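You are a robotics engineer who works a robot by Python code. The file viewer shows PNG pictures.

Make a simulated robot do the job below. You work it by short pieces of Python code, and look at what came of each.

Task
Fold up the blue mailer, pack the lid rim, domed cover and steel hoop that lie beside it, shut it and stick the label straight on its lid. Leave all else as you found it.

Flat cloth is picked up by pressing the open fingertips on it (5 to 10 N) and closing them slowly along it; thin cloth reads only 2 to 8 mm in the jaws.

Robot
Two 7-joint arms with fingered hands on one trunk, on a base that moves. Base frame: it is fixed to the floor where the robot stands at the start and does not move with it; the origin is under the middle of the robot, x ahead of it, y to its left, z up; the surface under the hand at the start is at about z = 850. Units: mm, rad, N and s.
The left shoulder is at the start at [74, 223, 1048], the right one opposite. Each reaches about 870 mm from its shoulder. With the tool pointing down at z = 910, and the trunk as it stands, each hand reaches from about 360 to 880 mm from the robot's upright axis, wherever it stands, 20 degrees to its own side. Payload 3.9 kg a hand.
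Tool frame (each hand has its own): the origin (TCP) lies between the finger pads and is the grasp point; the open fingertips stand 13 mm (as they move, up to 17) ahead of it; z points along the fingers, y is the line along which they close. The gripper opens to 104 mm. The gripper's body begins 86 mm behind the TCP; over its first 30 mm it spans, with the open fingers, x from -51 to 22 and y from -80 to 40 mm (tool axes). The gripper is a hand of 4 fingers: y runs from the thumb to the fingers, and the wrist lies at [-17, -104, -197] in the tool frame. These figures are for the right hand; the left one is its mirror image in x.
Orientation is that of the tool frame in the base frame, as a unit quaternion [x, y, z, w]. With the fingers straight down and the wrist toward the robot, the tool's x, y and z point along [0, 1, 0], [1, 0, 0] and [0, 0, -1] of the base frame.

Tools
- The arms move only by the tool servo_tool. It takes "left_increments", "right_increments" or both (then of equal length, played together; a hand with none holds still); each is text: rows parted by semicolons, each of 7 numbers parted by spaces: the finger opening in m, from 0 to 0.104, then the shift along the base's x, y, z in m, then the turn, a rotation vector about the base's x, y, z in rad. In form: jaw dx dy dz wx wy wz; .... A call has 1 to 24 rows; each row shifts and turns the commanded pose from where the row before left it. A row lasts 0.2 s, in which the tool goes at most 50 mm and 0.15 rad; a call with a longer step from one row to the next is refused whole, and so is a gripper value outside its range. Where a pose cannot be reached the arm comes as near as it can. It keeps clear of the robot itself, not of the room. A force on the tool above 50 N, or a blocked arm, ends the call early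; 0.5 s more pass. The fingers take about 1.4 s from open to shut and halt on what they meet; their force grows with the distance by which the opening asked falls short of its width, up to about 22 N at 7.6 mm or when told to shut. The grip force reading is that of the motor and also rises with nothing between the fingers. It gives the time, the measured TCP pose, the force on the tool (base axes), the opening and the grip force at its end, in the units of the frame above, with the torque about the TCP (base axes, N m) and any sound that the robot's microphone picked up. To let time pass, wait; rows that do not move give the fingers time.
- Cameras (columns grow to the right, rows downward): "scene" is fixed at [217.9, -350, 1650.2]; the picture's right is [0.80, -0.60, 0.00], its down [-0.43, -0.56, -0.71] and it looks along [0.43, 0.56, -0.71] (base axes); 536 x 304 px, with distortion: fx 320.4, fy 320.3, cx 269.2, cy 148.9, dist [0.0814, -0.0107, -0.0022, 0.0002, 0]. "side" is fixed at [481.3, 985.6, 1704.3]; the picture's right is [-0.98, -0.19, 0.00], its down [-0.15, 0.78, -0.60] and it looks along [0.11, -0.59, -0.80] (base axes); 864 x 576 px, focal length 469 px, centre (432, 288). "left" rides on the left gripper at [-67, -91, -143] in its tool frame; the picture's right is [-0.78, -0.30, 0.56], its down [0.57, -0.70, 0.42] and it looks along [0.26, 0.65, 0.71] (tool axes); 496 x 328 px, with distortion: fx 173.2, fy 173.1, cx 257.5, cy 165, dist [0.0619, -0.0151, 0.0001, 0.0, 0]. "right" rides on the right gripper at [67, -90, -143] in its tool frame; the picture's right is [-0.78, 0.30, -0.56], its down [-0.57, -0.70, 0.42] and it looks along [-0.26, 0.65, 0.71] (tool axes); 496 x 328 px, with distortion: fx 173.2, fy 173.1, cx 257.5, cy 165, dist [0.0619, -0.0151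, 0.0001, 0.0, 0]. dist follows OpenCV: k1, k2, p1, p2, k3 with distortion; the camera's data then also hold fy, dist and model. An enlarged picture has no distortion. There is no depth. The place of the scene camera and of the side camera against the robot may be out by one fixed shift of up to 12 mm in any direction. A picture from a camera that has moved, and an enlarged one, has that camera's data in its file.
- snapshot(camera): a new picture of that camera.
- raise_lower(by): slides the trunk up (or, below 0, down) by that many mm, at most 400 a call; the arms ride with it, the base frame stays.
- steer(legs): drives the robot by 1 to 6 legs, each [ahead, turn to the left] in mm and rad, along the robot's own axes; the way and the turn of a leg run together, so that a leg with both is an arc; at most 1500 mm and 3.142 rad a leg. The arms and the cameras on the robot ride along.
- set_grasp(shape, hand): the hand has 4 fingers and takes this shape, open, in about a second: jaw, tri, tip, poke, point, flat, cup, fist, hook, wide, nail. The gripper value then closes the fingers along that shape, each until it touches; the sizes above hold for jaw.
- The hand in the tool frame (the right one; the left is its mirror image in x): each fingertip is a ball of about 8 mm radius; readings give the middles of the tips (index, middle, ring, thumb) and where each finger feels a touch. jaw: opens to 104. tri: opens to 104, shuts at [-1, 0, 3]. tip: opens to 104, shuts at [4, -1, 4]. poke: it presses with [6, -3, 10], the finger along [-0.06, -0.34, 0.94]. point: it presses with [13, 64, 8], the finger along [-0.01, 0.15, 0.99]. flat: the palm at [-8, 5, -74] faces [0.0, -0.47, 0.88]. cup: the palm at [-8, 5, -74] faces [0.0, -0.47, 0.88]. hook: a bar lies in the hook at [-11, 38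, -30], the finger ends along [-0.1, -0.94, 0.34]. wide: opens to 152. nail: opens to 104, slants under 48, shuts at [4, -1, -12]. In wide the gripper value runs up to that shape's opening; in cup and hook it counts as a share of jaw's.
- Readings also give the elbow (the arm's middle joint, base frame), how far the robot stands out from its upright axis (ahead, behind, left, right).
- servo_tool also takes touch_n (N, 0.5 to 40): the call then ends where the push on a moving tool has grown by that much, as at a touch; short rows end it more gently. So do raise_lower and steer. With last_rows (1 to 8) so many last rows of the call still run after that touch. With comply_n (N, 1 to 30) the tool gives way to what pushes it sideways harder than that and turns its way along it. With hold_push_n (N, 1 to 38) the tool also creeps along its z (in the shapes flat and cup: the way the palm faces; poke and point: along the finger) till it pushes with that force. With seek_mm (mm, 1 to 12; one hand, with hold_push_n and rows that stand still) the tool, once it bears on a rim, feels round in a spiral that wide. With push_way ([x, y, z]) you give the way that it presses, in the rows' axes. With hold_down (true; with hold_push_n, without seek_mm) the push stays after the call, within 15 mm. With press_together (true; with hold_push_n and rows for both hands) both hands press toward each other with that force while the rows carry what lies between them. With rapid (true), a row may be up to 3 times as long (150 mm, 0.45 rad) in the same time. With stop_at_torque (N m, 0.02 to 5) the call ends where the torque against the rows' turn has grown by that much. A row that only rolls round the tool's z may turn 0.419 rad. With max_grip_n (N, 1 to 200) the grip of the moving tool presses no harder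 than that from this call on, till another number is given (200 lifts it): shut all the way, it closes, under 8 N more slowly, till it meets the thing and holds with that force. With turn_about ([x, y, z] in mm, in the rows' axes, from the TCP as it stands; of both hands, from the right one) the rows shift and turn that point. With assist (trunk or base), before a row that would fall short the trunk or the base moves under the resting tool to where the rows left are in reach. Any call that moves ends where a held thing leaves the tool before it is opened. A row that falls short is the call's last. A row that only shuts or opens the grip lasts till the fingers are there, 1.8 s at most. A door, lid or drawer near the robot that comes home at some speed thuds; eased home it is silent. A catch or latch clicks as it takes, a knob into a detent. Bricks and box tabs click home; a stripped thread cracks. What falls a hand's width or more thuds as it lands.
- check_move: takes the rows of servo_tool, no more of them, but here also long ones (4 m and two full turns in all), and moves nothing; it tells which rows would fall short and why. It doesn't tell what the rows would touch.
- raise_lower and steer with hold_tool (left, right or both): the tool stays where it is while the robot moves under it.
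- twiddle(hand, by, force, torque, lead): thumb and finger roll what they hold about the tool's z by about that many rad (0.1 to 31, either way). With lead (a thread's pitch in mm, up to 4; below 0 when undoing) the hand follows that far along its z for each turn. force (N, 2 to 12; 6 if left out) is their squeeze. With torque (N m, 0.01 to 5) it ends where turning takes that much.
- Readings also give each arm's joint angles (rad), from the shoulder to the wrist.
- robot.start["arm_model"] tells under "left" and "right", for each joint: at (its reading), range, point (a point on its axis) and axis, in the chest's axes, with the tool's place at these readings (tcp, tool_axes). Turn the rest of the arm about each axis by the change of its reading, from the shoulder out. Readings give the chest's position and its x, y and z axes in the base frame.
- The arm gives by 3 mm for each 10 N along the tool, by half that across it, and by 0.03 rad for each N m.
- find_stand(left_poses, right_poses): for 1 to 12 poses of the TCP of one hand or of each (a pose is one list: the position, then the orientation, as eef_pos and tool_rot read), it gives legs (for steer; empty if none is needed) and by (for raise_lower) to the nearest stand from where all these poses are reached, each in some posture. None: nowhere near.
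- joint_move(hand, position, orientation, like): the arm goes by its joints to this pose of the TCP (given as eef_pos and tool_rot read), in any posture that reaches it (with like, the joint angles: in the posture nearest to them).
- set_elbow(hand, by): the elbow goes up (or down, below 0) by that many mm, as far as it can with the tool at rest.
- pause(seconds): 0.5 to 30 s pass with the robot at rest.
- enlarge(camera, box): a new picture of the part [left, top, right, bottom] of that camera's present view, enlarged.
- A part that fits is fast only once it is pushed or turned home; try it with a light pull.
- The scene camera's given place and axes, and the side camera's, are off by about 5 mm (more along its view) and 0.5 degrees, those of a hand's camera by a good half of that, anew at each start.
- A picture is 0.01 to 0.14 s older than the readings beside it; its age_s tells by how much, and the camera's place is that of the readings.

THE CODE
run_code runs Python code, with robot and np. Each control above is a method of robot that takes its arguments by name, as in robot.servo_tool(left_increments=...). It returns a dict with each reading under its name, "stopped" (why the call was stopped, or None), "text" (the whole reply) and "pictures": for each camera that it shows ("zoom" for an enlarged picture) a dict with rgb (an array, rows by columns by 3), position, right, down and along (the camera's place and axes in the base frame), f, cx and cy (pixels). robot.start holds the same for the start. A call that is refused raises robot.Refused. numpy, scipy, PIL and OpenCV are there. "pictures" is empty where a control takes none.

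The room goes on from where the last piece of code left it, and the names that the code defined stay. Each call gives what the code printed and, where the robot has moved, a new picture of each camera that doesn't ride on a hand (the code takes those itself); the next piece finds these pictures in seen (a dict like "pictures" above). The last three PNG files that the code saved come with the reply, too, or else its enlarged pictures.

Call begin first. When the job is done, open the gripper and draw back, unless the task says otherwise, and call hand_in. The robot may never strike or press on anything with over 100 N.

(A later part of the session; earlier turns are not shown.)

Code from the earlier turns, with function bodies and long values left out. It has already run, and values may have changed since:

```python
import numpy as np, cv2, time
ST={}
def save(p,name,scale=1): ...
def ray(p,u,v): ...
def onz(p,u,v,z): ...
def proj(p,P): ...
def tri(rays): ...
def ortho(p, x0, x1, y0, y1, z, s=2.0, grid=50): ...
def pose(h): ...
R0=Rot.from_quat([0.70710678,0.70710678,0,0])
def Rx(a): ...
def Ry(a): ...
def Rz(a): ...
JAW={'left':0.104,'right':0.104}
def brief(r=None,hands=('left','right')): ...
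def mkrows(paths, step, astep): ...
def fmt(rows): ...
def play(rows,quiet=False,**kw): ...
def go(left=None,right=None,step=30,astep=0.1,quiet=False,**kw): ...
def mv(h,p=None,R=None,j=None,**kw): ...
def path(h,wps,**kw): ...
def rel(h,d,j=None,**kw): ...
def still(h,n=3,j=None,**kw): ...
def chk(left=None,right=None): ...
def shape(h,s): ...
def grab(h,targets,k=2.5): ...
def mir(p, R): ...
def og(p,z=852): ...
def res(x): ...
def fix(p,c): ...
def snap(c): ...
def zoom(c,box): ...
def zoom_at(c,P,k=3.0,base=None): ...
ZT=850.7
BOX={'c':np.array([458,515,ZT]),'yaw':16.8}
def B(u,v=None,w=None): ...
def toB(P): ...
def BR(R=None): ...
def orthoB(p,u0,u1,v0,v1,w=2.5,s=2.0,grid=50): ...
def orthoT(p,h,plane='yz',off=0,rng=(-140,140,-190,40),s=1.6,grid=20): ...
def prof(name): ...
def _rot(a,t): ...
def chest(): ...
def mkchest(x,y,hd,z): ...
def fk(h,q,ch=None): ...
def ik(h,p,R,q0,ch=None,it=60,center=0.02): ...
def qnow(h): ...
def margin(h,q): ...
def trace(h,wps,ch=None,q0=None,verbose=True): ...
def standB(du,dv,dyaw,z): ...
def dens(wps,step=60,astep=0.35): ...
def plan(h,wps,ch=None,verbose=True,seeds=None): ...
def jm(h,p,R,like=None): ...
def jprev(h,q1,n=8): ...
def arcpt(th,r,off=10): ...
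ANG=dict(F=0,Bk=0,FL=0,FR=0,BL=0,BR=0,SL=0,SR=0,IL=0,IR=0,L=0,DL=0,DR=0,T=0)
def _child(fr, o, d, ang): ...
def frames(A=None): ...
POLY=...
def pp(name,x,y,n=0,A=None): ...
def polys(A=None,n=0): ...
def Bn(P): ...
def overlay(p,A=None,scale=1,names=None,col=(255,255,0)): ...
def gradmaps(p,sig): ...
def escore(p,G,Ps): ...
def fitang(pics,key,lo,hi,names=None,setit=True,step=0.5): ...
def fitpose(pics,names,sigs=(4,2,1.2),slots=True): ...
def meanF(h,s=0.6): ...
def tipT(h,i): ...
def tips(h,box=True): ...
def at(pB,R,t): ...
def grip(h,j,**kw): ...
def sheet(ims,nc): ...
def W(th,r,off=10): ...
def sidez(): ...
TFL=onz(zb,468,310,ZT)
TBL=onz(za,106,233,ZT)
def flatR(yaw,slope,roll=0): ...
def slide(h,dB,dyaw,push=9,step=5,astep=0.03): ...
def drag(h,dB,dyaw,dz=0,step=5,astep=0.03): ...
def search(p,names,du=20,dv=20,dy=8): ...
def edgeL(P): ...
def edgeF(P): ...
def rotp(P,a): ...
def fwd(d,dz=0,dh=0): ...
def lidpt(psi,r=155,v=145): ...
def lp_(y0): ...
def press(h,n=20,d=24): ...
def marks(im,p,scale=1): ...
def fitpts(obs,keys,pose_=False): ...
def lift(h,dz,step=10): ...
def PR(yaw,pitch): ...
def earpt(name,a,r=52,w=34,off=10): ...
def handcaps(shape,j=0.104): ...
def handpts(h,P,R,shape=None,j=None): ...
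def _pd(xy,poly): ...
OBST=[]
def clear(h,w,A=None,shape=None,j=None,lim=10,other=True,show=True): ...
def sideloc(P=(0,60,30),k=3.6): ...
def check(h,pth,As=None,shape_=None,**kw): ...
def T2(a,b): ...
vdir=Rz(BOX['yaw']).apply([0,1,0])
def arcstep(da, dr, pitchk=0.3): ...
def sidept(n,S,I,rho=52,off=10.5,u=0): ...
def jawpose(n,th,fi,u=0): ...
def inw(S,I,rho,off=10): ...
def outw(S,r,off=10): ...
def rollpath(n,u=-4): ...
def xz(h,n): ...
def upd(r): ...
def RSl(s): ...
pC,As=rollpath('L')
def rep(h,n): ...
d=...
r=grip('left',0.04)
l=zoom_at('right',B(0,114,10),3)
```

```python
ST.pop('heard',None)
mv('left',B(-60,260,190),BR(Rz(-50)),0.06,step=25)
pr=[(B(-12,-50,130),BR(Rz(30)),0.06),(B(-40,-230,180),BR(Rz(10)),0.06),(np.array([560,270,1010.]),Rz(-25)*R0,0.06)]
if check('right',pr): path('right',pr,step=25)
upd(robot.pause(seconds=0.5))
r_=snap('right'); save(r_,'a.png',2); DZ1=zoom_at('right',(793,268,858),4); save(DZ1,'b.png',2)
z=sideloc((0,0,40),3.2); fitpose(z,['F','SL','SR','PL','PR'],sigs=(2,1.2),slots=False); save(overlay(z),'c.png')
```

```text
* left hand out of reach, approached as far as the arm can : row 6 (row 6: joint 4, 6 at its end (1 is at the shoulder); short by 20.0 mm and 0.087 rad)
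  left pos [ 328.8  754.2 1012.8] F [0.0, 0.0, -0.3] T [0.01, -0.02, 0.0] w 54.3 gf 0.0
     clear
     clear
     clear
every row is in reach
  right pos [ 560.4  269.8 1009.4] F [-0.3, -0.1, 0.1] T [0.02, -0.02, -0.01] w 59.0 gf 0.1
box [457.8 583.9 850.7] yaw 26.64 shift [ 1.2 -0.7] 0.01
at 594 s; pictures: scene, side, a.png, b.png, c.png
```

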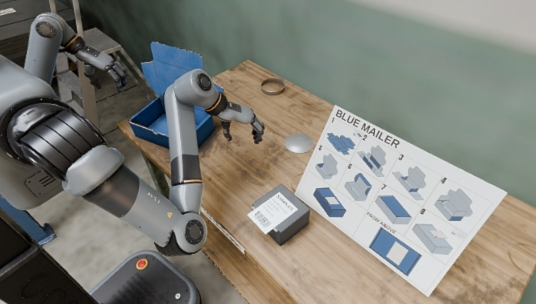

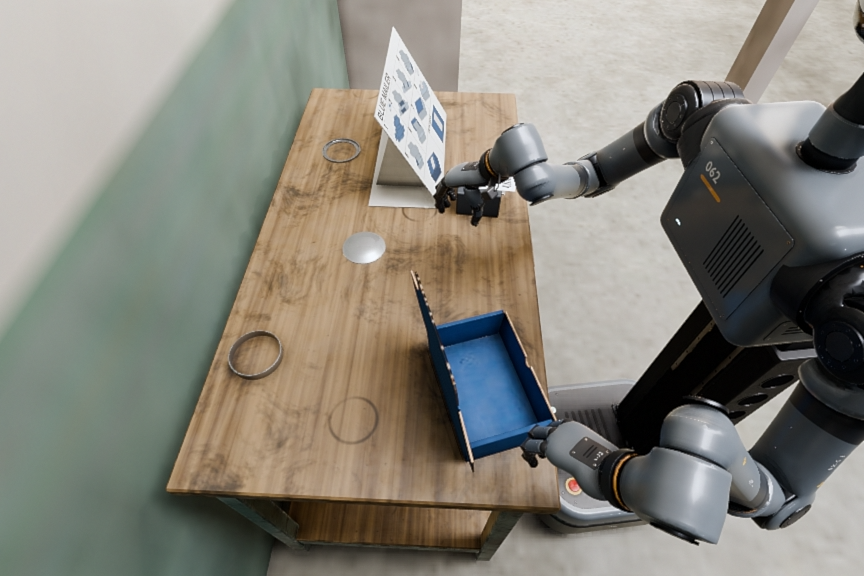

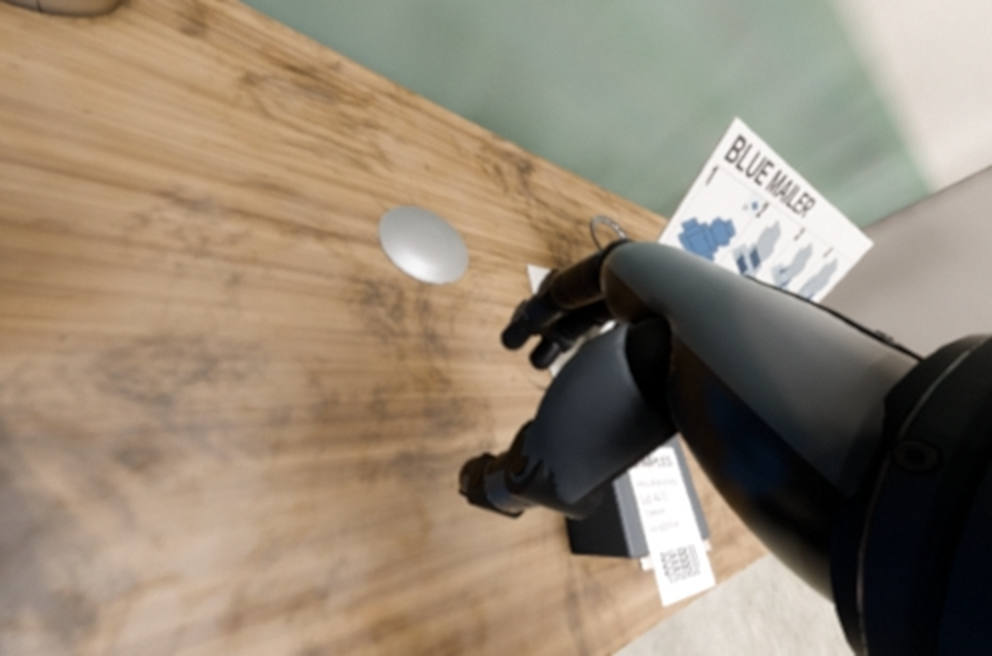

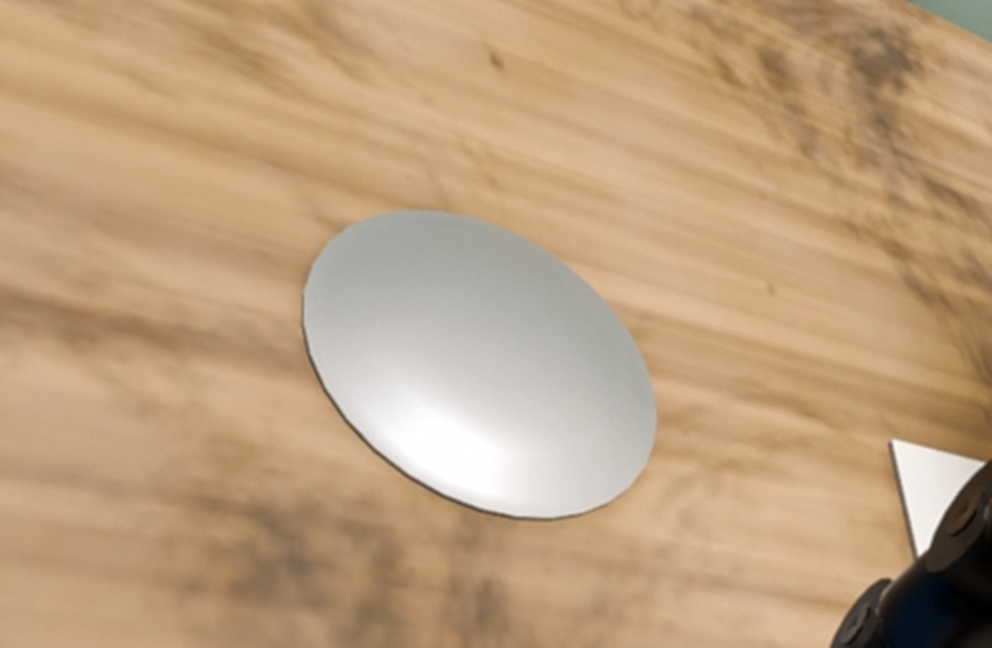

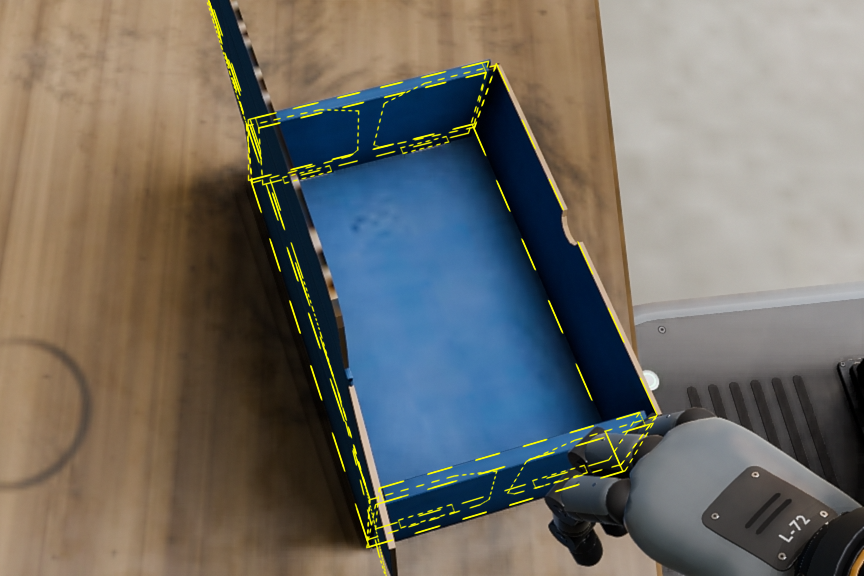

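```python
sd=snap('side'); Wp=onz(sd,272,545,0); print('wall foot',Wp, onz(sd,266,575,0))
n=np.array([0.9905,0.1375,0])
def onplane(p,u,v,P0,n): o,d=ray(p,u,v); return o+d*((P0-o)@n)/(d@n)
J=onplane(sd,349.5,88,Wp,n); print('junction',J,onplane(sd,340,2,Wp,n)); m=np.array([-0.1375,0.9905,0]); print('pillar edge',onplane(sd,460,88,J,m),onplane(sd,462,2,J,m))
print('table right corners',onz(sd,314,89,ZT),onz(sd,516,93,ZT),'post',onz(sd,712,165,0))
zr=zoom_at('side',(949,-75,855),10); zd=zoom_at('side',(793,268,855),9); zh=zoom_at('side',(935,598,860),8)
a=ortho(zr,870,1030,-155,5,ZT+9,s=3,grid=20); b=ortho(zd,713,873,188,348,ZT+2,s=3,grid=20); c=ortho(zh,855,1015,518,678,ZT+21,s=3,grid=20)
sd2=zoom_at('scene',(793,268,855),6); sh2=zoom_at('scene',(935,598,860),6); rr=zoom_at('right',(949,-75,855),5)
d=ortho(rr,870,1030,-155,5,ZT+9,s=3,grid=20); e=ortho(DZ1,713,873,188,348,ZT+2,s=3,grid=20); f=ortho(sh2,855,1015,518,678,ZT+21,s=3,grid=20)
save(sheet([a,b,c,d,e,f],3),'a.png'); save(np.vstack([zr['rgb'],zoom('side',[355,80,455,215])['rgb']]),'b.png')
```

```text
wall foot [1029.9  845.5    0. ] [1016.6  927.3    0. ]
junction [ 1306.3 -1145.7   396.5] [ 1314.1 -1202.1   777.4]
pillar edge [  749.4 -1223.1   415. ] [  762.  -1221.3   813.8]
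table right corners [1137.9 -380.3  850.7] [ 475.5 -486.   850.7] post [ -689.5 -1418.      0. ]
at 594 s; pictures: a.png, b.png
```

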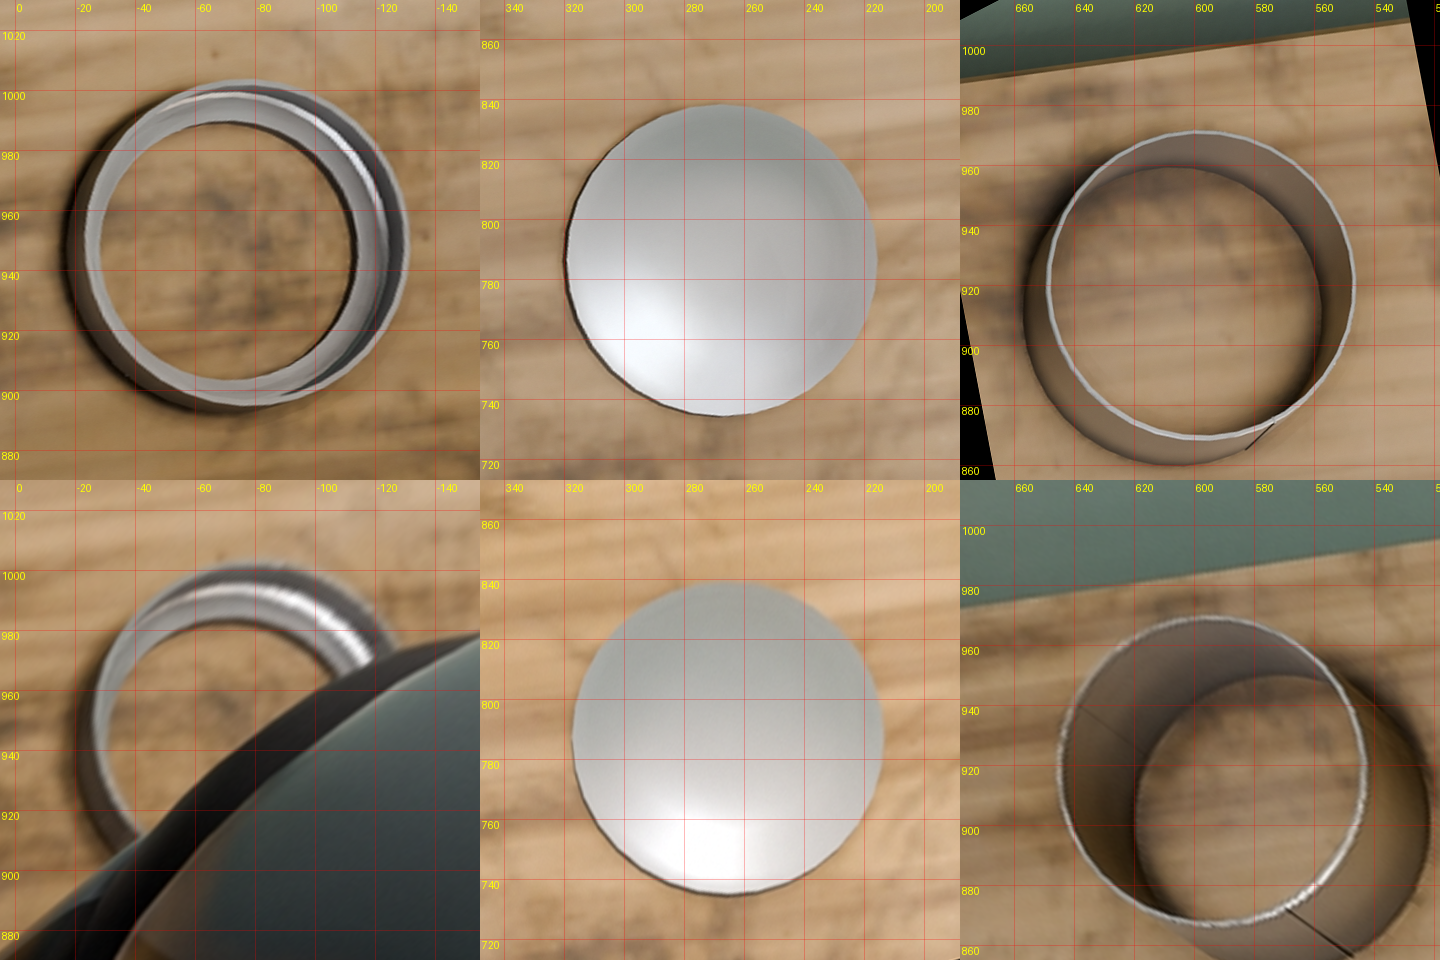

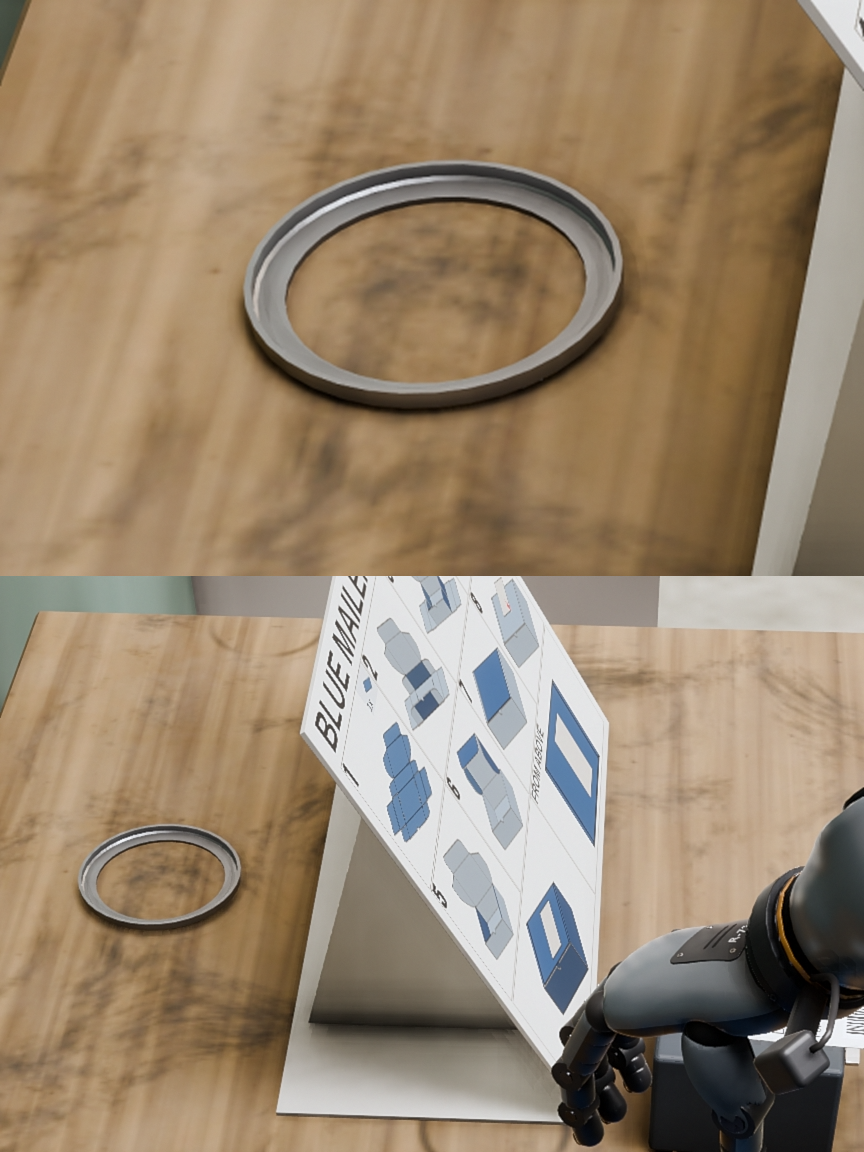

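```python
zs=zoom('side',[355,80,455,215])
S1=onz(zs,310,446,ZT+3); S2=onz(zs,516,452,ZT+3); print('strut foot',S1,S2,'plate',onz(zs,277,537,ZT+2),onz(zs,557,545,ZT+2))
Pl=onplane(zs,360,235,S1,m); print('strut top',Pl)
lib8=r'''
def armcaps(h,q,ch=None):
    P,Q,pts,axs=fk(h,q,ch); a5=axs[4]; fe=pts[4]+a5*((pts[5]-pts[4])@a5); o=(fe-pts[5])/np.linalg.norm(fe-pts[5])
    C=[('upper',pts[1],pts[2],55),('upper',pts[2],pts[3],50),('elbow',pts[3]-axs[3]*20,pts[3]+axs[3]*20,52),('fore',pts[3],pts[4],46),('fore',pts[4],fe,36),('wr',fe+o*5,pts[5],38),('wr',pts[5]-o*5,pts[6],42)]
    p=[];r=[];n=[]
    for nm,a,b,rad in C:
        k=max(2,int(np.linalg.norm(b-a)/12)); p.append(np.linspace(a,b,k)); r+=[rad]*k; n+=[nm]*k
    return np.vstack(p),np.array(r),np.array(n)
def envdist(pts,rs,A=None):
    out={}
    l=pts-CARD0; out['card']=np.hypot(_pd(np.stack([l@CX,l@CY],1),np.array([(0,0),(420,0),(420,305),(0,305.)])),l@np.cross(CX,CY))-rs-3
    e=pts-STR0; a=e@np.array([0.9905,0.1375,0]); b=e@np.array([-0.1375,0.9905,0]); out['strut']=np.hypot(_pd(np.stack([a,e[:,2]],1),STRP),np.maximum(0,np.maximum(b,-330-b)))-rs
    out['disp']=np.hypot(_pd(pts[:,:2],DISP),np.maximum(0,pts[:,2]-927))-rs
    out['wall']=(np.array([1029.9,845.5,0])-pts)@np.array([0.9905,0.1375,0])-rs
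    dl=(TBL-TFL)[:2]/np.linalg.norm((TBL-TFL)[:2]); e=pts[:,:2]-TFL[:2]; ol=np.maximum(0,dl[0]*e[:,1]-dl[1]*e[:,0]); of=np.maximum(0,-(e@dl))
    out['table']=np.sqrt(ol**2+of**2+np.maximum(0,pts[:,2]-ZT)**2)-rs
    q=toB(pts); f=frames(A); d=[]
    for k in POLY:
        O,X,Y,N=f[k]; l=q-O; d.append(np.hypot(_pd(np.stack([l@X,l@Y],1),POLY[k]),l@N)-rs-1.5)
    out['box']=np.min(d,0)
    return out
def armclear(h,q,ch=None,A=None,hand=None):
    p,r,n=armcaps(h,q,ch); o={k:round(float(v.min())) for k,v in envdist(p,r,A).items()}
    if hand is not None:
        p,r,n=handpts(h,*hand); o.update({'h_'+k:round(float(v.min())) for k,v in envdist(p,r,A).items() if k in('card','strut','wall')})
    return o
def basegap(x,y,hd):
    a=np.radians(hd-7.9); ext=145*abs(np.cos(a))+160*abs(np.sin(a))+90
    return (np.array([337,762.])-[x,y])@np.array([0.9905,0.1375])-ext
'''
open('lib8.py','w').write(lib8); exec(lib8)
STR0=S1.copy(); STRP=np.array([(0,0),((Pl-S1)@n,Pl[2]-S1[2]),((S2-S1)@n,0)]); print(STRP)
sd=snap('side'); im=sd['rgb'].copy()
for h in('left','right'):
    p,r_,n_=armcaps(h,qnow(h))
    for a,b in list(zip(p,r_))[::2]:
        u,v=proj(sd,a)[0]; cv2.circle(im,(int(u),int(v)),int(b*sd['f']/((a-sd['position'])@sd['along'])),(255,255,0),1)
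save(im,'a.png',1.5)
```

```text
strut foot [813.7  42.7 853.7] [683.8  23.4 853.7] plate [813.  126.  852.7] [643.1 100.5 852.7]
strut top [ 771.2   36.8 1012. ]
[[   0.     0. ]
 [ -42.9  158.3]
 [-131.4    0. ]]
at 594 s; pictures: a.png
```

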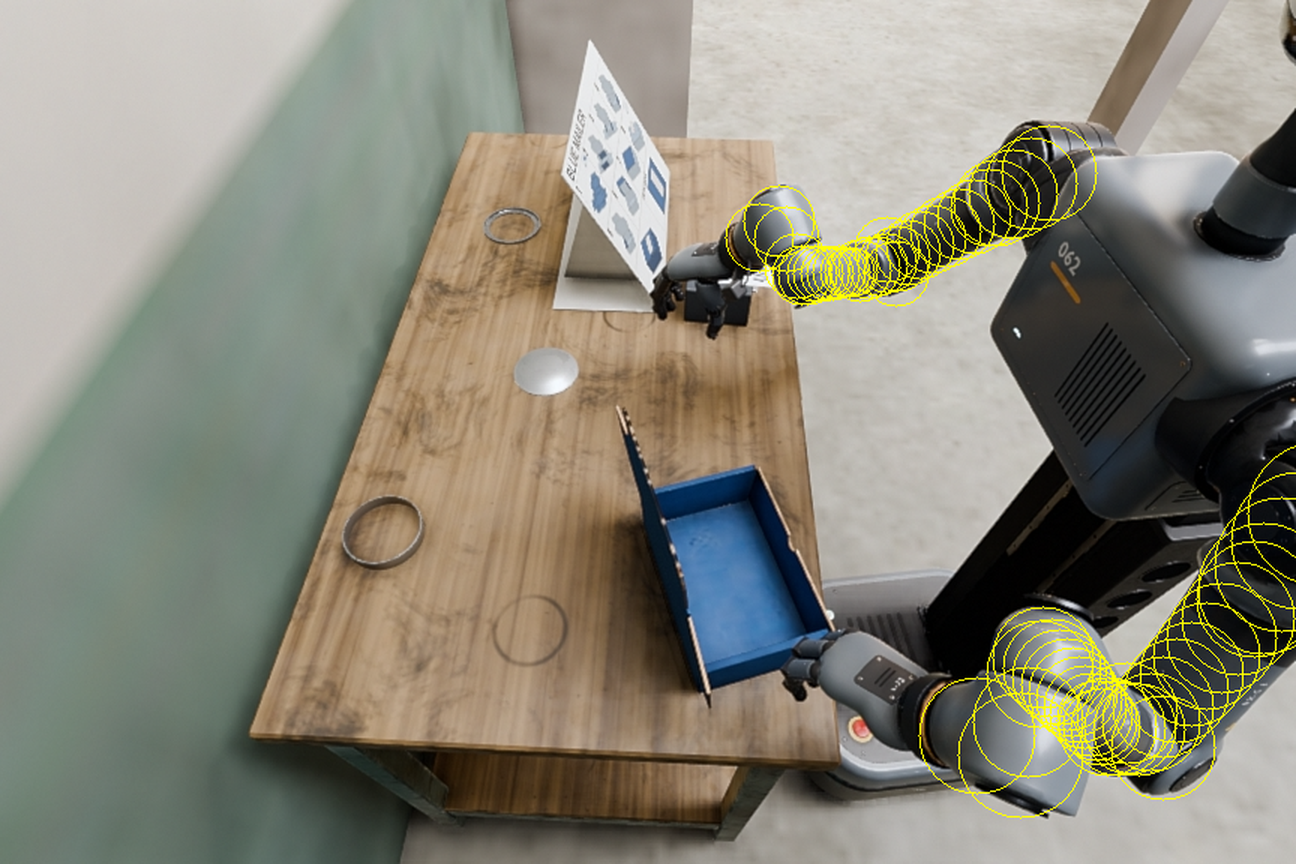

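```python
import glob
fs=sorted(glob.glob('/workdir/runs/start0/lib*.py'))
print(open(fs[5]).read())
import inspect
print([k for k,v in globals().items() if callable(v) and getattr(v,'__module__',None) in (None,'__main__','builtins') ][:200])
ps=snap('side'); pc=snap('scene'); save(ps,'a.png',1.5); save(pc,'b.png',2.4)
print({k:ST[k] for k in ST})
```

```text
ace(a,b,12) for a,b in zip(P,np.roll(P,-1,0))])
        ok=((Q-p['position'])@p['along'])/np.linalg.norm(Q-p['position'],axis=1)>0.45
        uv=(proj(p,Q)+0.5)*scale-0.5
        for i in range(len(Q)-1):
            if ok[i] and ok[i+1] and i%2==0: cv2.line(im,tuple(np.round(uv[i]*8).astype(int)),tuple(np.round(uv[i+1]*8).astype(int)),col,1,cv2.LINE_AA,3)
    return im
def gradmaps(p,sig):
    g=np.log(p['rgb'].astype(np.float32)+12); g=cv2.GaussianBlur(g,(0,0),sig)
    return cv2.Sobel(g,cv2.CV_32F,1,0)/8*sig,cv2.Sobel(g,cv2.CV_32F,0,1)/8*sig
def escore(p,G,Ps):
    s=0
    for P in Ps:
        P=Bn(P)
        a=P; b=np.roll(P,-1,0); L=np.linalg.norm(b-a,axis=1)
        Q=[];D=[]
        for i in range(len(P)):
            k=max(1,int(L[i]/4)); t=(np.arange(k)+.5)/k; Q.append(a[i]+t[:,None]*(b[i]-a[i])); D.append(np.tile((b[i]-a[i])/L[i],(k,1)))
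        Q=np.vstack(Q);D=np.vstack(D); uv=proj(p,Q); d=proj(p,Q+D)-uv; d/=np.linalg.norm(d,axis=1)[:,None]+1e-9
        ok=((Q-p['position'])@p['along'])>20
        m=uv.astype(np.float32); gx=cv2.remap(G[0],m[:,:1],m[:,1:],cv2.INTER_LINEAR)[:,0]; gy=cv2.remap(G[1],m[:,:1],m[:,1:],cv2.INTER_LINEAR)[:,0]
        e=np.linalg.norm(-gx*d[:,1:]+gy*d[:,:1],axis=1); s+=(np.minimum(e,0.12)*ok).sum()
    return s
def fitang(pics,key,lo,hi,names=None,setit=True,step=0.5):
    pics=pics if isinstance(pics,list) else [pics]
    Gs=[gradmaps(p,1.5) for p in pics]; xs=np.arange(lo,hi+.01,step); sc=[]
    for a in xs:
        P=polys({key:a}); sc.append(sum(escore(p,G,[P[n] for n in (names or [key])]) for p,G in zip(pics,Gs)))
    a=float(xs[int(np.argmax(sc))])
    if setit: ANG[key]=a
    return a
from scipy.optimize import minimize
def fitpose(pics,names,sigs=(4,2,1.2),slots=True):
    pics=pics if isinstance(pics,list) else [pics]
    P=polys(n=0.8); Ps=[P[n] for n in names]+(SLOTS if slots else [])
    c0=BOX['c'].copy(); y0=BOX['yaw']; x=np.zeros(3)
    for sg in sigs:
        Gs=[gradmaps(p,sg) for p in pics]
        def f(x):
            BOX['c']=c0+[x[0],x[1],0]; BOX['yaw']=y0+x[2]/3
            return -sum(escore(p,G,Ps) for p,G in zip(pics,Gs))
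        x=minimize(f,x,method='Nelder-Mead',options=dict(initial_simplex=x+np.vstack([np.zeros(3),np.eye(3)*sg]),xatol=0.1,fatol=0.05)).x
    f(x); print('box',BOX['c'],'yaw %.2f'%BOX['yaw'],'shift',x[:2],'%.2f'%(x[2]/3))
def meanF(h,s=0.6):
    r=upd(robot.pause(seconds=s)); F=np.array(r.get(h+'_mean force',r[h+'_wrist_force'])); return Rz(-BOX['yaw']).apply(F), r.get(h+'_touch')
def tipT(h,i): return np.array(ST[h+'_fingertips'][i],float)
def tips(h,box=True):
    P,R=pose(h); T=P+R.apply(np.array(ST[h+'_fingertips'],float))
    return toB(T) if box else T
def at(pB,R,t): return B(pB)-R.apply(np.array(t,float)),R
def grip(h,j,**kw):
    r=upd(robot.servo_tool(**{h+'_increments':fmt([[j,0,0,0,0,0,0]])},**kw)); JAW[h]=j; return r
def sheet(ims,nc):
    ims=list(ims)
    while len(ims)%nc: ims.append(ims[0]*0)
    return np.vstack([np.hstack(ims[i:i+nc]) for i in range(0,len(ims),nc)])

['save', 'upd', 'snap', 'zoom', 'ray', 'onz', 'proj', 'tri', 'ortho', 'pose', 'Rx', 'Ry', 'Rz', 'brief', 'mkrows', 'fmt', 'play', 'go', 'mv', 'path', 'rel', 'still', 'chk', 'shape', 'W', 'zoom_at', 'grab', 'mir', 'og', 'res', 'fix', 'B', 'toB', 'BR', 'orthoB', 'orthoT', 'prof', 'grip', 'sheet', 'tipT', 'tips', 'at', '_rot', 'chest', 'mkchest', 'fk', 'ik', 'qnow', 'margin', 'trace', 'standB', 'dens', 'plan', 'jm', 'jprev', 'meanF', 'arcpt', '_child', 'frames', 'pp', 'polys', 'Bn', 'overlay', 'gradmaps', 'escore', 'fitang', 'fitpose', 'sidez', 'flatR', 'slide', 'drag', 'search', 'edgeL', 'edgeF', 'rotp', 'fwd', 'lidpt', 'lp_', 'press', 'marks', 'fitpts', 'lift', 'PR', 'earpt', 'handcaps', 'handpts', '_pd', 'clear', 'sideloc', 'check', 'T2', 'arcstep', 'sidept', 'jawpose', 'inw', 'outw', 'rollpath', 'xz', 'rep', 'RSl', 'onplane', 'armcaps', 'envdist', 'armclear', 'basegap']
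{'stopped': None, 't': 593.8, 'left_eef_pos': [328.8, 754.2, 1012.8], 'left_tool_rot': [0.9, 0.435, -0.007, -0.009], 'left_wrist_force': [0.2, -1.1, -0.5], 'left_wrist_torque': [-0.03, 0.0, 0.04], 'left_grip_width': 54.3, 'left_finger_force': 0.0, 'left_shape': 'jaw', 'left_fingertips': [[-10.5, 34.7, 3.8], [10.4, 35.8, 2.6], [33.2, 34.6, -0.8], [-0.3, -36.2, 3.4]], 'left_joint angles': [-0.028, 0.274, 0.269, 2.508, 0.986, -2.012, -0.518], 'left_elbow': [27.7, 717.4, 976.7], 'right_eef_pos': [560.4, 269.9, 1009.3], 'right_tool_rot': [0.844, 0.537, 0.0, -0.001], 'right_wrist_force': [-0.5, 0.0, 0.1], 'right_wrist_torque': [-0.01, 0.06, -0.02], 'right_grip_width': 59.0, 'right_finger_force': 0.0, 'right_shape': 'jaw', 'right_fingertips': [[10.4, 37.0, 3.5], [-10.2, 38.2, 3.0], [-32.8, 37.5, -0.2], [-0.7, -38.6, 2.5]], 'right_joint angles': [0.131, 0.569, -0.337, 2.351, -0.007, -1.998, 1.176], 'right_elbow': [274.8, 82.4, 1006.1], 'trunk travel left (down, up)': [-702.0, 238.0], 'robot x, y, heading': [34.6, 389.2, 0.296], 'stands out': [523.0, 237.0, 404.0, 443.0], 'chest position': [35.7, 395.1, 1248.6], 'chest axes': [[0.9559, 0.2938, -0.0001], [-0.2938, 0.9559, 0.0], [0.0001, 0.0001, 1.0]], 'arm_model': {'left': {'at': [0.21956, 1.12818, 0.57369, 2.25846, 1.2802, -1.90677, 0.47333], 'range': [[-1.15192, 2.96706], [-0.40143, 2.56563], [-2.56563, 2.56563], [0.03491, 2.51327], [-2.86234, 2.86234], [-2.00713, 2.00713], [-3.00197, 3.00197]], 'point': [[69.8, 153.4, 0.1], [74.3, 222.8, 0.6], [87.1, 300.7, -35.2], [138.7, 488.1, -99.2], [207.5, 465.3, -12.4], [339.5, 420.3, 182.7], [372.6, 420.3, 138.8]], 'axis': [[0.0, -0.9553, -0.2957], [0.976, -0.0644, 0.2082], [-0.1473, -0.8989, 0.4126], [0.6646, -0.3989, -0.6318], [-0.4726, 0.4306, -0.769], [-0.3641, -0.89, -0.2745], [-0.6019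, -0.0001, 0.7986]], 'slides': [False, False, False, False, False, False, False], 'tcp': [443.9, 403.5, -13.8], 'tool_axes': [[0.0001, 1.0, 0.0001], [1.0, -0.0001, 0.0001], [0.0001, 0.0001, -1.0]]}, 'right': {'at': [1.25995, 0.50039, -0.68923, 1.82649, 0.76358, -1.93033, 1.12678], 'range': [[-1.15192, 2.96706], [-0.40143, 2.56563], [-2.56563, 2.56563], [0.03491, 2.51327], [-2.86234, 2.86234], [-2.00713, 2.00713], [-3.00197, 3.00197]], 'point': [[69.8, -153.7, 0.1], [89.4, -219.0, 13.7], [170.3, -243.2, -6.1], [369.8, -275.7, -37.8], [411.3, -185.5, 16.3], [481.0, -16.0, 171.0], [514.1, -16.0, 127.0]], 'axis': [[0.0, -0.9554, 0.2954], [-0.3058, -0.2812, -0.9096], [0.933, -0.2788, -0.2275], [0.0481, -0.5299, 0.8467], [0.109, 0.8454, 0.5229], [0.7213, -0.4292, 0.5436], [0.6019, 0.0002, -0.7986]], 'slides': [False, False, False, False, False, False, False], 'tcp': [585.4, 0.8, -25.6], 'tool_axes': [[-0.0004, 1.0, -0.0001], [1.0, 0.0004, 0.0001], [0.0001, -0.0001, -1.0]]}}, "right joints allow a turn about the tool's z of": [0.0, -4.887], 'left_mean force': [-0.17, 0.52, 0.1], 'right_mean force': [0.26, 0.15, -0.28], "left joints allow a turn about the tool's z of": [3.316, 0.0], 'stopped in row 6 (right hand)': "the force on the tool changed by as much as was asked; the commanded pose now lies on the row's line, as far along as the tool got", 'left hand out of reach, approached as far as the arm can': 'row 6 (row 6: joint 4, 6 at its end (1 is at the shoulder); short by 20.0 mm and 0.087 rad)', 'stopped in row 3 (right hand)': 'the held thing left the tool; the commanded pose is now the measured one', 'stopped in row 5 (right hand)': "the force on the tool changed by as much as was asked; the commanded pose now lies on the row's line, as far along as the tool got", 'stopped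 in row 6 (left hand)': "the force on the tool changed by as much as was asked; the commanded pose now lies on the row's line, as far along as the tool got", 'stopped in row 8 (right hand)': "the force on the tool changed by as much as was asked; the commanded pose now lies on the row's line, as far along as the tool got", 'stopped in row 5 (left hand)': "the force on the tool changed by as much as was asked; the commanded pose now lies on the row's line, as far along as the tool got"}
at 594 s; pictures: a.png, b.png
```

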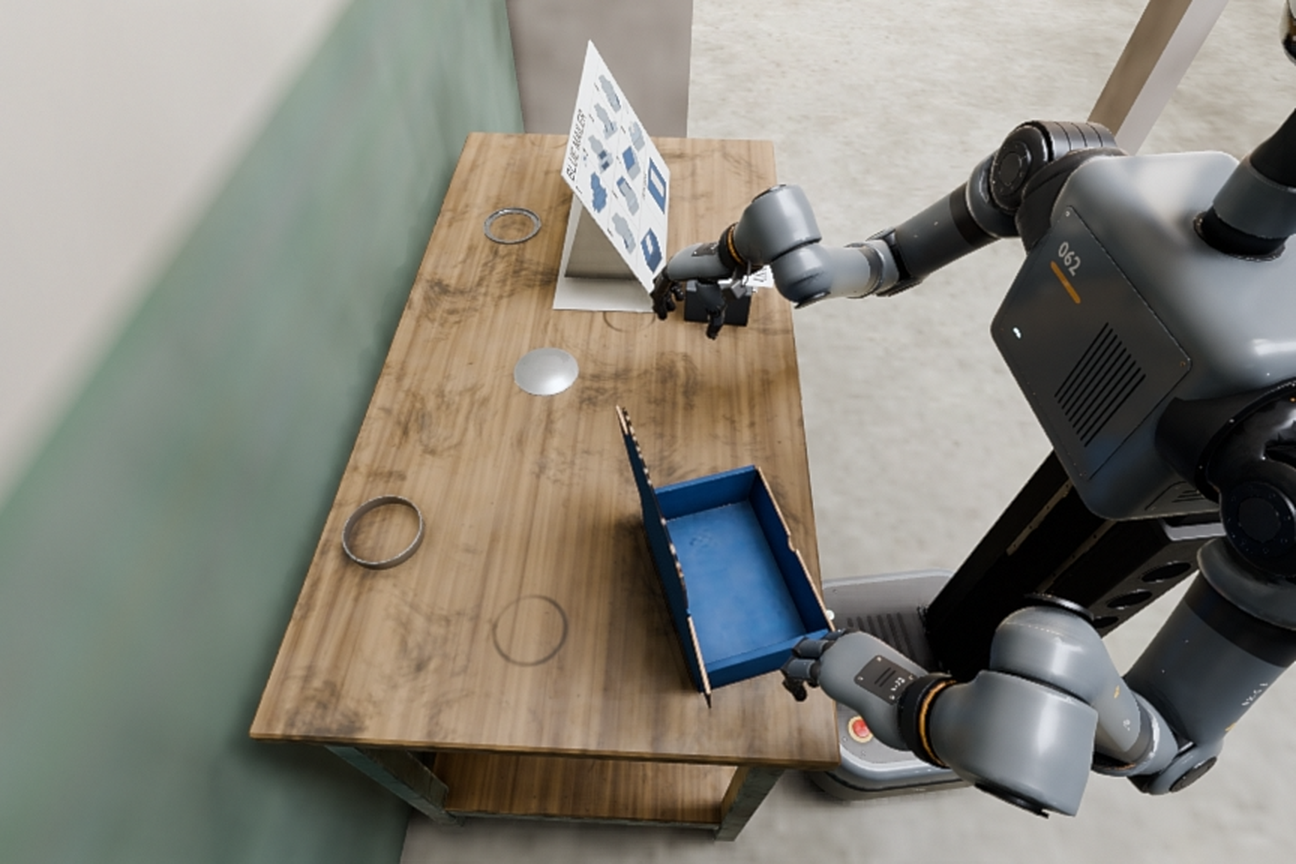

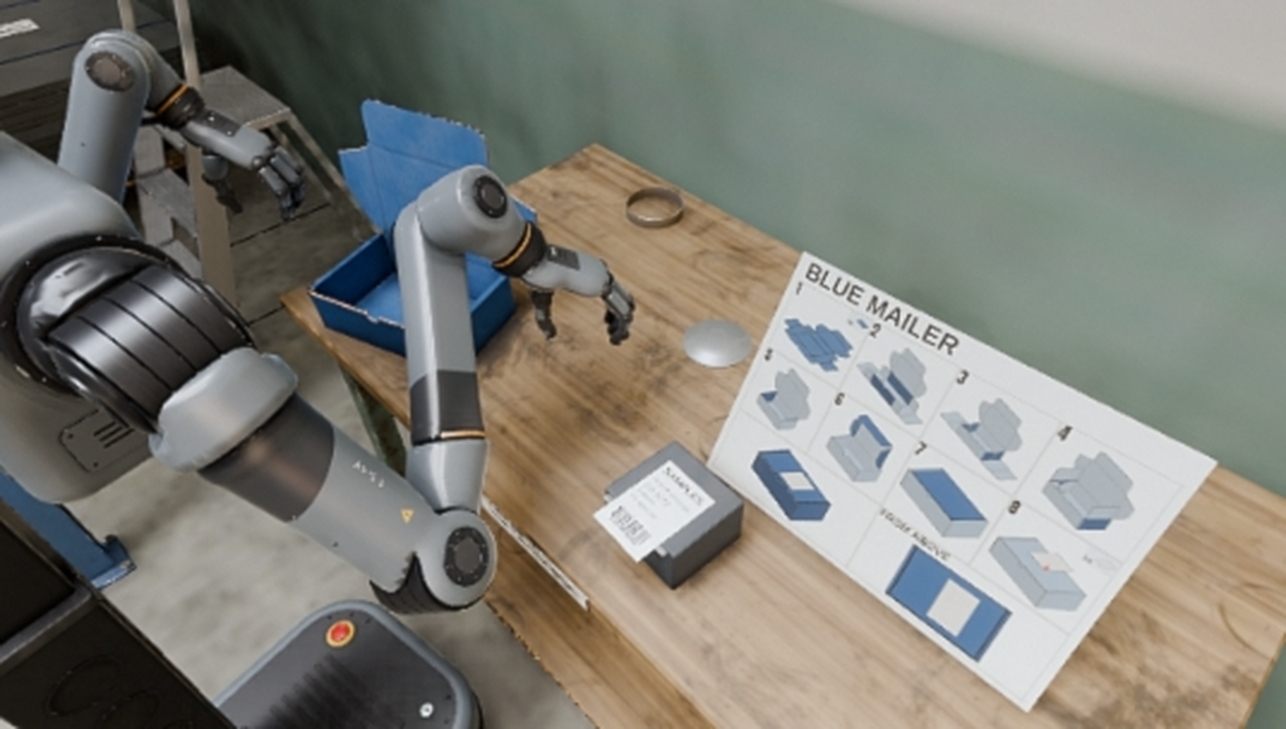

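```python
OBST[:]=[('dome',np.array([787,267.]),52,ZT+18),('hoop',np.array([919.5,596.]),52,ZT+22)]
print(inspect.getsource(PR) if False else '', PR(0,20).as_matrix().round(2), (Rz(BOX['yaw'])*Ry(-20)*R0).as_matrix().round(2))
def WR(yaw,pitch,roll=0): return Rz(yaw)*Ry(-pitch)*Rx(roll)*R0
TP=np.array([13,62,0.5])
import itertools
res_=[]
t0=time.time()
for hd in (35,45,55,65):
  for ay in (300,360,420,480):
    ax=min(x for x in np.arange(0,140,2.) if basegap(x,ay,hd)<14)
    for z in (1150,1230):
      ch=mkchest(ax,ay,hd,z)
      for yaw,pitch,roll in itertools.product((-50,-65),(15,30,45),(0,)):
        R=WR(yaw,pitch,roll); P=np.array([940,-50,ZT+9])-R.apply(TP)
        for s in ([0.6,0.6,0,0.8,0,-0.8,0],[0.8,1.3,-1.0,0.8,1.5,-0.8,-0.5]):
            q,e,pts=ik('right',P,R,s,ch,it=40)
            if e<3:
                o=armclear('right',q,ch,hand=(P,R,'point',0.104))
                res_.append((min(o.values()),hd,ax,ay,z,yaw,pitch,roll,q,o))
res_.sort(key=lambda x:-x[0])
print(time.time()-t0,len(res_))
for r in res_[:14]: print(r[:8],np.round(r[8],2).tolist(),r[9])
```

```text
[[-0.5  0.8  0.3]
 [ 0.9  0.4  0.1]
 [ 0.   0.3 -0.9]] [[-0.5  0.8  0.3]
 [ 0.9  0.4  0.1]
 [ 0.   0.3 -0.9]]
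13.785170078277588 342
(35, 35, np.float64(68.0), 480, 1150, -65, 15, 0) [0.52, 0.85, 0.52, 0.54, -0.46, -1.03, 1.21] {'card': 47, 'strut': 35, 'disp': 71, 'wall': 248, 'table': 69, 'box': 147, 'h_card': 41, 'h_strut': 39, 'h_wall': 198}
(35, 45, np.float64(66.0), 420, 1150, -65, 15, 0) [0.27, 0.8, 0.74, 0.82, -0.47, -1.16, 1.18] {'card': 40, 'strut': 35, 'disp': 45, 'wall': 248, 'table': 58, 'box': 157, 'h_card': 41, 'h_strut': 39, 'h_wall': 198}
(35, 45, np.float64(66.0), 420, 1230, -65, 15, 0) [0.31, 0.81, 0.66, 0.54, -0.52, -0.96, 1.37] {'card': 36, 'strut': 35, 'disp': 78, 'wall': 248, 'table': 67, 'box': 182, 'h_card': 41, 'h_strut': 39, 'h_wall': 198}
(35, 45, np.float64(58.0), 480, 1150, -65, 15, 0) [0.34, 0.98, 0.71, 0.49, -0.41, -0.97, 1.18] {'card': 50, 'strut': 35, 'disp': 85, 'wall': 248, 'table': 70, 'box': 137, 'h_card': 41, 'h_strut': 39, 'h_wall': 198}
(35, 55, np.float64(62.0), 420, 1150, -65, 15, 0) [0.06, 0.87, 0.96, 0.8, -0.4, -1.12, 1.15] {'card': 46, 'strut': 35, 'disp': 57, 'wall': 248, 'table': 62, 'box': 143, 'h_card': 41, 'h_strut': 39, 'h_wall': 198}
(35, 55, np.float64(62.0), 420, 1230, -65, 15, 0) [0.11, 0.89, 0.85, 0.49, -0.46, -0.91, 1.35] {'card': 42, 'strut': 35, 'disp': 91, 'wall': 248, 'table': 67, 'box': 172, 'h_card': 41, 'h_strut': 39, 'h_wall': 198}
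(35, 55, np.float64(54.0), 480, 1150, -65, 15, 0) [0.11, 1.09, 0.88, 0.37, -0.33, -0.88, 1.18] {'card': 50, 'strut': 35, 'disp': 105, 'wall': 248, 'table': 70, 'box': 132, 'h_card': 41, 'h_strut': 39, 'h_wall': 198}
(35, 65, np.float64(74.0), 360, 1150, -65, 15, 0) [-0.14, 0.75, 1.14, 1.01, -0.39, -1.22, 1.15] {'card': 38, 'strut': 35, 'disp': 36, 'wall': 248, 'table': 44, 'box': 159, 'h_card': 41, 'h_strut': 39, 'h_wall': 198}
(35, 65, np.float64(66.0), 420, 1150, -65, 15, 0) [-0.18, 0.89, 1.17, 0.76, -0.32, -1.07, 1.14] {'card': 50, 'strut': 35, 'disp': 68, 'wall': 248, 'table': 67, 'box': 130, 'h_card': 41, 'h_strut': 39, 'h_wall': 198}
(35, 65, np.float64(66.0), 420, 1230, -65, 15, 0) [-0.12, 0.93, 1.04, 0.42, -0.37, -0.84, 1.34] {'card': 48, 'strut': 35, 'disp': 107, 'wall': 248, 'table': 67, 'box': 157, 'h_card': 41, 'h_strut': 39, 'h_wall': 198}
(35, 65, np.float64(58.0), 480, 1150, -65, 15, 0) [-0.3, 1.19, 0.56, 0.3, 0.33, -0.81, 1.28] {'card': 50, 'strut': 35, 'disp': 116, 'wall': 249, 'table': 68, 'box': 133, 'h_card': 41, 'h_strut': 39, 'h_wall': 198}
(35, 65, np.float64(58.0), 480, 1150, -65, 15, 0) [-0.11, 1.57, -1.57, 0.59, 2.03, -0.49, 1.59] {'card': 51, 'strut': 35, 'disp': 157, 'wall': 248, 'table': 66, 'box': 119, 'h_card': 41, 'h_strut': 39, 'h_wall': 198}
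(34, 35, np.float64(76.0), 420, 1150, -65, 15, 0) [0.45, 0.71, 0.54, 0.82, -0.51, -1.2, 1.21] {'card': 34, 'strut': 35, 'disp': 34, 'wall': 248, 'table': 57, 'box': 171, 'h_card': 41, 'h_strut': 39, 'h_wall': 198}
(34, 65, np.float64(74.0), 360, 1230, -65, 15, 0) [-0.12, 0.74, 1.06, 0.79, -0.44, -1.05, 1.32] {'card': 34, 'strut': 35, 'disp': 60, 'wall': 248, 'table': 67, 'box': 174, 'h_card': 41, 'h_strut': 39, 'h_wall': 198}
at 594 s; pictures: none, as the robot has not moved
```

```python
def pt(xy,w,yaw=-65,pitch=15): 
    R=WR(yaw,pitch); return (np.array([xy[0],xy[1],ZT+w])-R.apply(TP),R)
for ax,ay,hd,z in ((45,430,48,1150),(50,420,48,1150),(50,440,45,1130),(50,420,48,1180)):
    ch=mkchest(ax,ay,hd,z); print(ax,ay,hd,z,'gap %.0f'%basegap(ax,ay,hd))
    wps=[pt((760,210),110,-45),pt((880,150),60,-55),pt((930,30),40),pt((944,-58),35),pt((944,-58),9),pt((925,60),9),pt((880,200),9,-55)]
    q=np.array([0.27,0.8,0.5,1.6,-0.4,-1.5,1.18])
    for w in wps:
        q,e,pts=ik('right',w[0],w[1],q,ch)
        print('  %.0f'%e,np.round(q,2).tolist(),armclear('right',q,ch,hand=(w[0],w[1],'point',0.104)))
```

```text
45 430 48 1150 gap 31
  0 [-0.08, 0.34, 0.56, 2.16, -0.46, -1.79, 0.89] {'card': 180, 'strut': 275, 'disp': 114, 'wall': 438, 'table': -7, 'box': 48, 'h_card': 88, 'h_strut': 165, 'h_wall': 347}
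  0 [0.17, 0.51, 0.66, 1.52, -0.51, -1.54, 1.04] {'card': 114, 'strut': 193, 'disp': 110, 'wall': 305, 'table': 6, 'box': 86, 'h_card': 98, 'h_strut': 115, 'h_wall': 237}
  0 [0.29, 0.76, 0.75, 0.95, -0.51, -1.32, 1.17] {'card': 67, 'strut': 102, 'disp': 98, 'wall': 247, 'table': 63, 'box': 111, 'h_card': 65, 'h_strut': 61, 'h_wall': 197}
  0 [0.33, 0.97, 0.76, 0.58, -0.43, -1.07, 1.16] {'card': 36, 'strut': 40, 'disp': 71, 'wall': 245, 'table': 96, 'box': 159, 'h_card': 30, 'h_strut': 43, 'h_wall': 196}
  0 [0.34, 0.97, 0.72, 0.5, -0.44, -1.01, 1.22] {'card': 39, 'strut': 34, 'disp': 67, 'wall': 245, 'table': 69, 'box': 156, 'h_card': 42, 'h_strut': 37, 'h_wall': 196}
  0 [0.3, 0.68, 0.74, 0.97, -0.57, -1.31, 1.23] {'card': 98, 'strut': 125, 'disp': 109, 'wall': 248, 'table': 42, 'box': 90, 'h_card': 97, 'h_strut': 63, 'h_wall': 198}
  0 [0.25, 0.36, 0.66, 1.43, -0.69, -1.45, 1.11] {'card': 171, 'strut': 241, 'disp': 158, 'wall': 298, 'table': -5, 'box': 44, 'h_card': 149, 'h_strut': 161, 'h_wall': 230}
50 420 48 1150 gap 27
  0 [-0.08, 0.33, 0.54, 2.17, -0.49, -1.8, 0.9] {'card': 180, 'strut': 275, 'disp': 108, 'wall': 438, 'table': -10, 'box': 48, 'h_card': 88, 'h_strut': 165, 'h_wall': 347}
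  0 [0.17, 0.49, 0.65, 1.54, -0.53, -1.55, 1.04] {'card': 114, 'strut': 193, 'disp': 106, 'wall': 305, 'table': 3, 'box': 90, 'h_card': 98, 'h_strut': 115, 'h_wall': 237}
  0 [0.29, 0.73, 0.76, 1.0, -0.53, -1.34, 1.16] {'card': 67, 'strut': 102, 'disp': 91, 'wall': 247, 'table': 57, 'box': 114, 'h_card': 65, 'h_strut': 61, 'h_wall': 197}
  0 [0.3, 0.92, 0.8, 0.68, -0.46, -1.12, 1.14] {'card': 35, 'strut': 40, 'disp': 62, 'wall': 245, 'table': 86, 'box': 159, 'h_card': 30, 'h_strut': 43, 'h_wall': 196}
  0 [0.31, 0.91, 0.77, 0.6, -0.47, -1.06, 1.2] {'card': 38, 'strut': 34, 'disp': 58, 'wall': 245, 'table': 69, 'box': 157, 'h_card': 42, 'h_strut': 37, 'h_wall': 196}
  0 [0.31, 0.64, 0.76, 1.01, -0.61, -1.33, 1.21] {'card': 98, 'strut': 125, 'disp': 105, 'wall': 248, 'table': 37, 'box': 91, 'h_card': 97, 'h_strut': 63, 'h_wall': 198}
  0 [0.27, 0.32, 0.67, 1.45, -0.73, -1.45, 1.1] {'card': 171, 'strut': 241, 'disp': 159, 'wall': 298, 'table': -7, 'box': 43, 'h_card': 149, 'h_strut': 161, 'h_wall': 230}
50 440 45 1130 gap 26
  0 [-0.02, 0.38, 0.53, 2.17, -0.46, -1.83, 0.85] {'card': 180, 'strut': 275, 'disp': 109, 'wall': 438, 'table': -28, 'box': 47, 'h_card': 88, 'h_strut': 165, 'h_wall': 347}
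  0 [0.22, 0.51, 0.62, 1.53, -0.52, -1.57, 1.0] {'card': 114, 'strut': 193, 'disp': 112, 'wall': 305, 'table': -9, 'box': 83, 'h_card': 98, 'h_strut': 115, 'h_wall': 237}
  0 [0.35, 0.76, 0.72, 0.98, -0.52, -1.35, 1.13] {'card': 67, 'strut': 102, 'disp': 94, 'wall': 247, 'table': 48, 'box': 108, 'h_card': 65, 'h_strut': 61, 'h_wall': 197}
  0 [0.39, 0.95, 0.74, 0.63, -0.45, -1.12, 1.11] {'card': 38, 'strut': 40, 'disp': 65, 'wall': 245, 'table': 83, 'box': 152, 'h_card': 30, 'h_strut': 43, 'h_wall': 196}
  0 [0.38, 0.94, 0.71, 0.57, -0.46, -1.06, 1.17] {'card': 42, 'strut': 34, 'disp': 61, 'wall': 245, 'table': 70, 'box': 149, 'h_card': 42, 'h_strut': 37, 'h_wall': 196}
  0 [0.36, 0.66, 0.71, 1.01, -0.59, -1.34, 1.18] {'card': 98, 'strut': 125, 'disp': 109, 'wall': 248, 'table': 30, 'box': 86, 'h_card': 97, 'h_strut': 63, 'h_wall': 198}
  0 [0.3, 0.34, 0.64, 1.46, -0.71, -1.47, 1.06] {'card': 171, 'strut': 241, 'disp': 164, 'wall': 298, 'table': -21, 'box': 36, 'h_card': 149, 'h_strut': 161, 'h_wall': 230}
50 420 48 1180 gap 27
  0 [-0.13, 0.29, 0.51, 2.15, -0.5, -1.73, 0.96] {'card': 180, 'strut': 275, 'disp': 116, 'wall': 438, 'table': 23, 'box': 50, 'h_card': 88, 'h_strut': 165, 'h_wall': 347}
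  0 [0.13, 0.47, 0.63, 1.51, -0.53, -1.5, 1.11] {'card': 114, 'strut': 193, 'disp': 103, 'wall': 305, 'table': 27, 'box': 98, 'h_card': 98, 'h_strut': 115, 'h_wall': 237}
  0 [0.27, 0.72, 0.72, 0.95, -0.52, -1.29, 1.23] {'card': 67, 'strut': 102, 'disp': 97, 'wall': 247, 'table': 76, 'box': 123, 'h_card': 65, 'h_strut': 61, 'h_wall': 197}
  0 [0.3, 0.92, 0.74, 0.6, -0.44, -1.06, 1.22] {'card': 32, 'strut': 40, 'disp': 72, 'wall': 245, 'table': 95, 'box': 170, 'h_card': 30, 'h_strut': 43, 'h_wall': 196}
  0 [0.31, 0.92, 0.7, 0.5, -0.45, -0.99, 1.28] {'card': 35, 'strut': 34, 'disp': 69, 'wall': 245, 'table': 68, 'box': 169, 'h_card': 42, 'h_strut': 37, 'h_wall': 196}
  0 [0.28, 0.64, 0.71, 0.96, -0.58, -1.28, 1.29] {'card': 98, 'strut': 125, 'disp': 108, 'wall': 248, 'table': 56, 'box': 102, 'h_card': 97, 'h_strut': 63, 'h_wall': 198}
  0 [0.22, 0.33, 0.62, 1.4, -0.7, -1.42, 1.19] {'card': 171, 'strut': 241, 'disp': 148, 'wall': 298, 'table': 19, 'box': 57, 'h_card': 149, 'h_strut': 161, 'h_wall': 230}
at 594 s; pictures: none, as the robot has not moved
```

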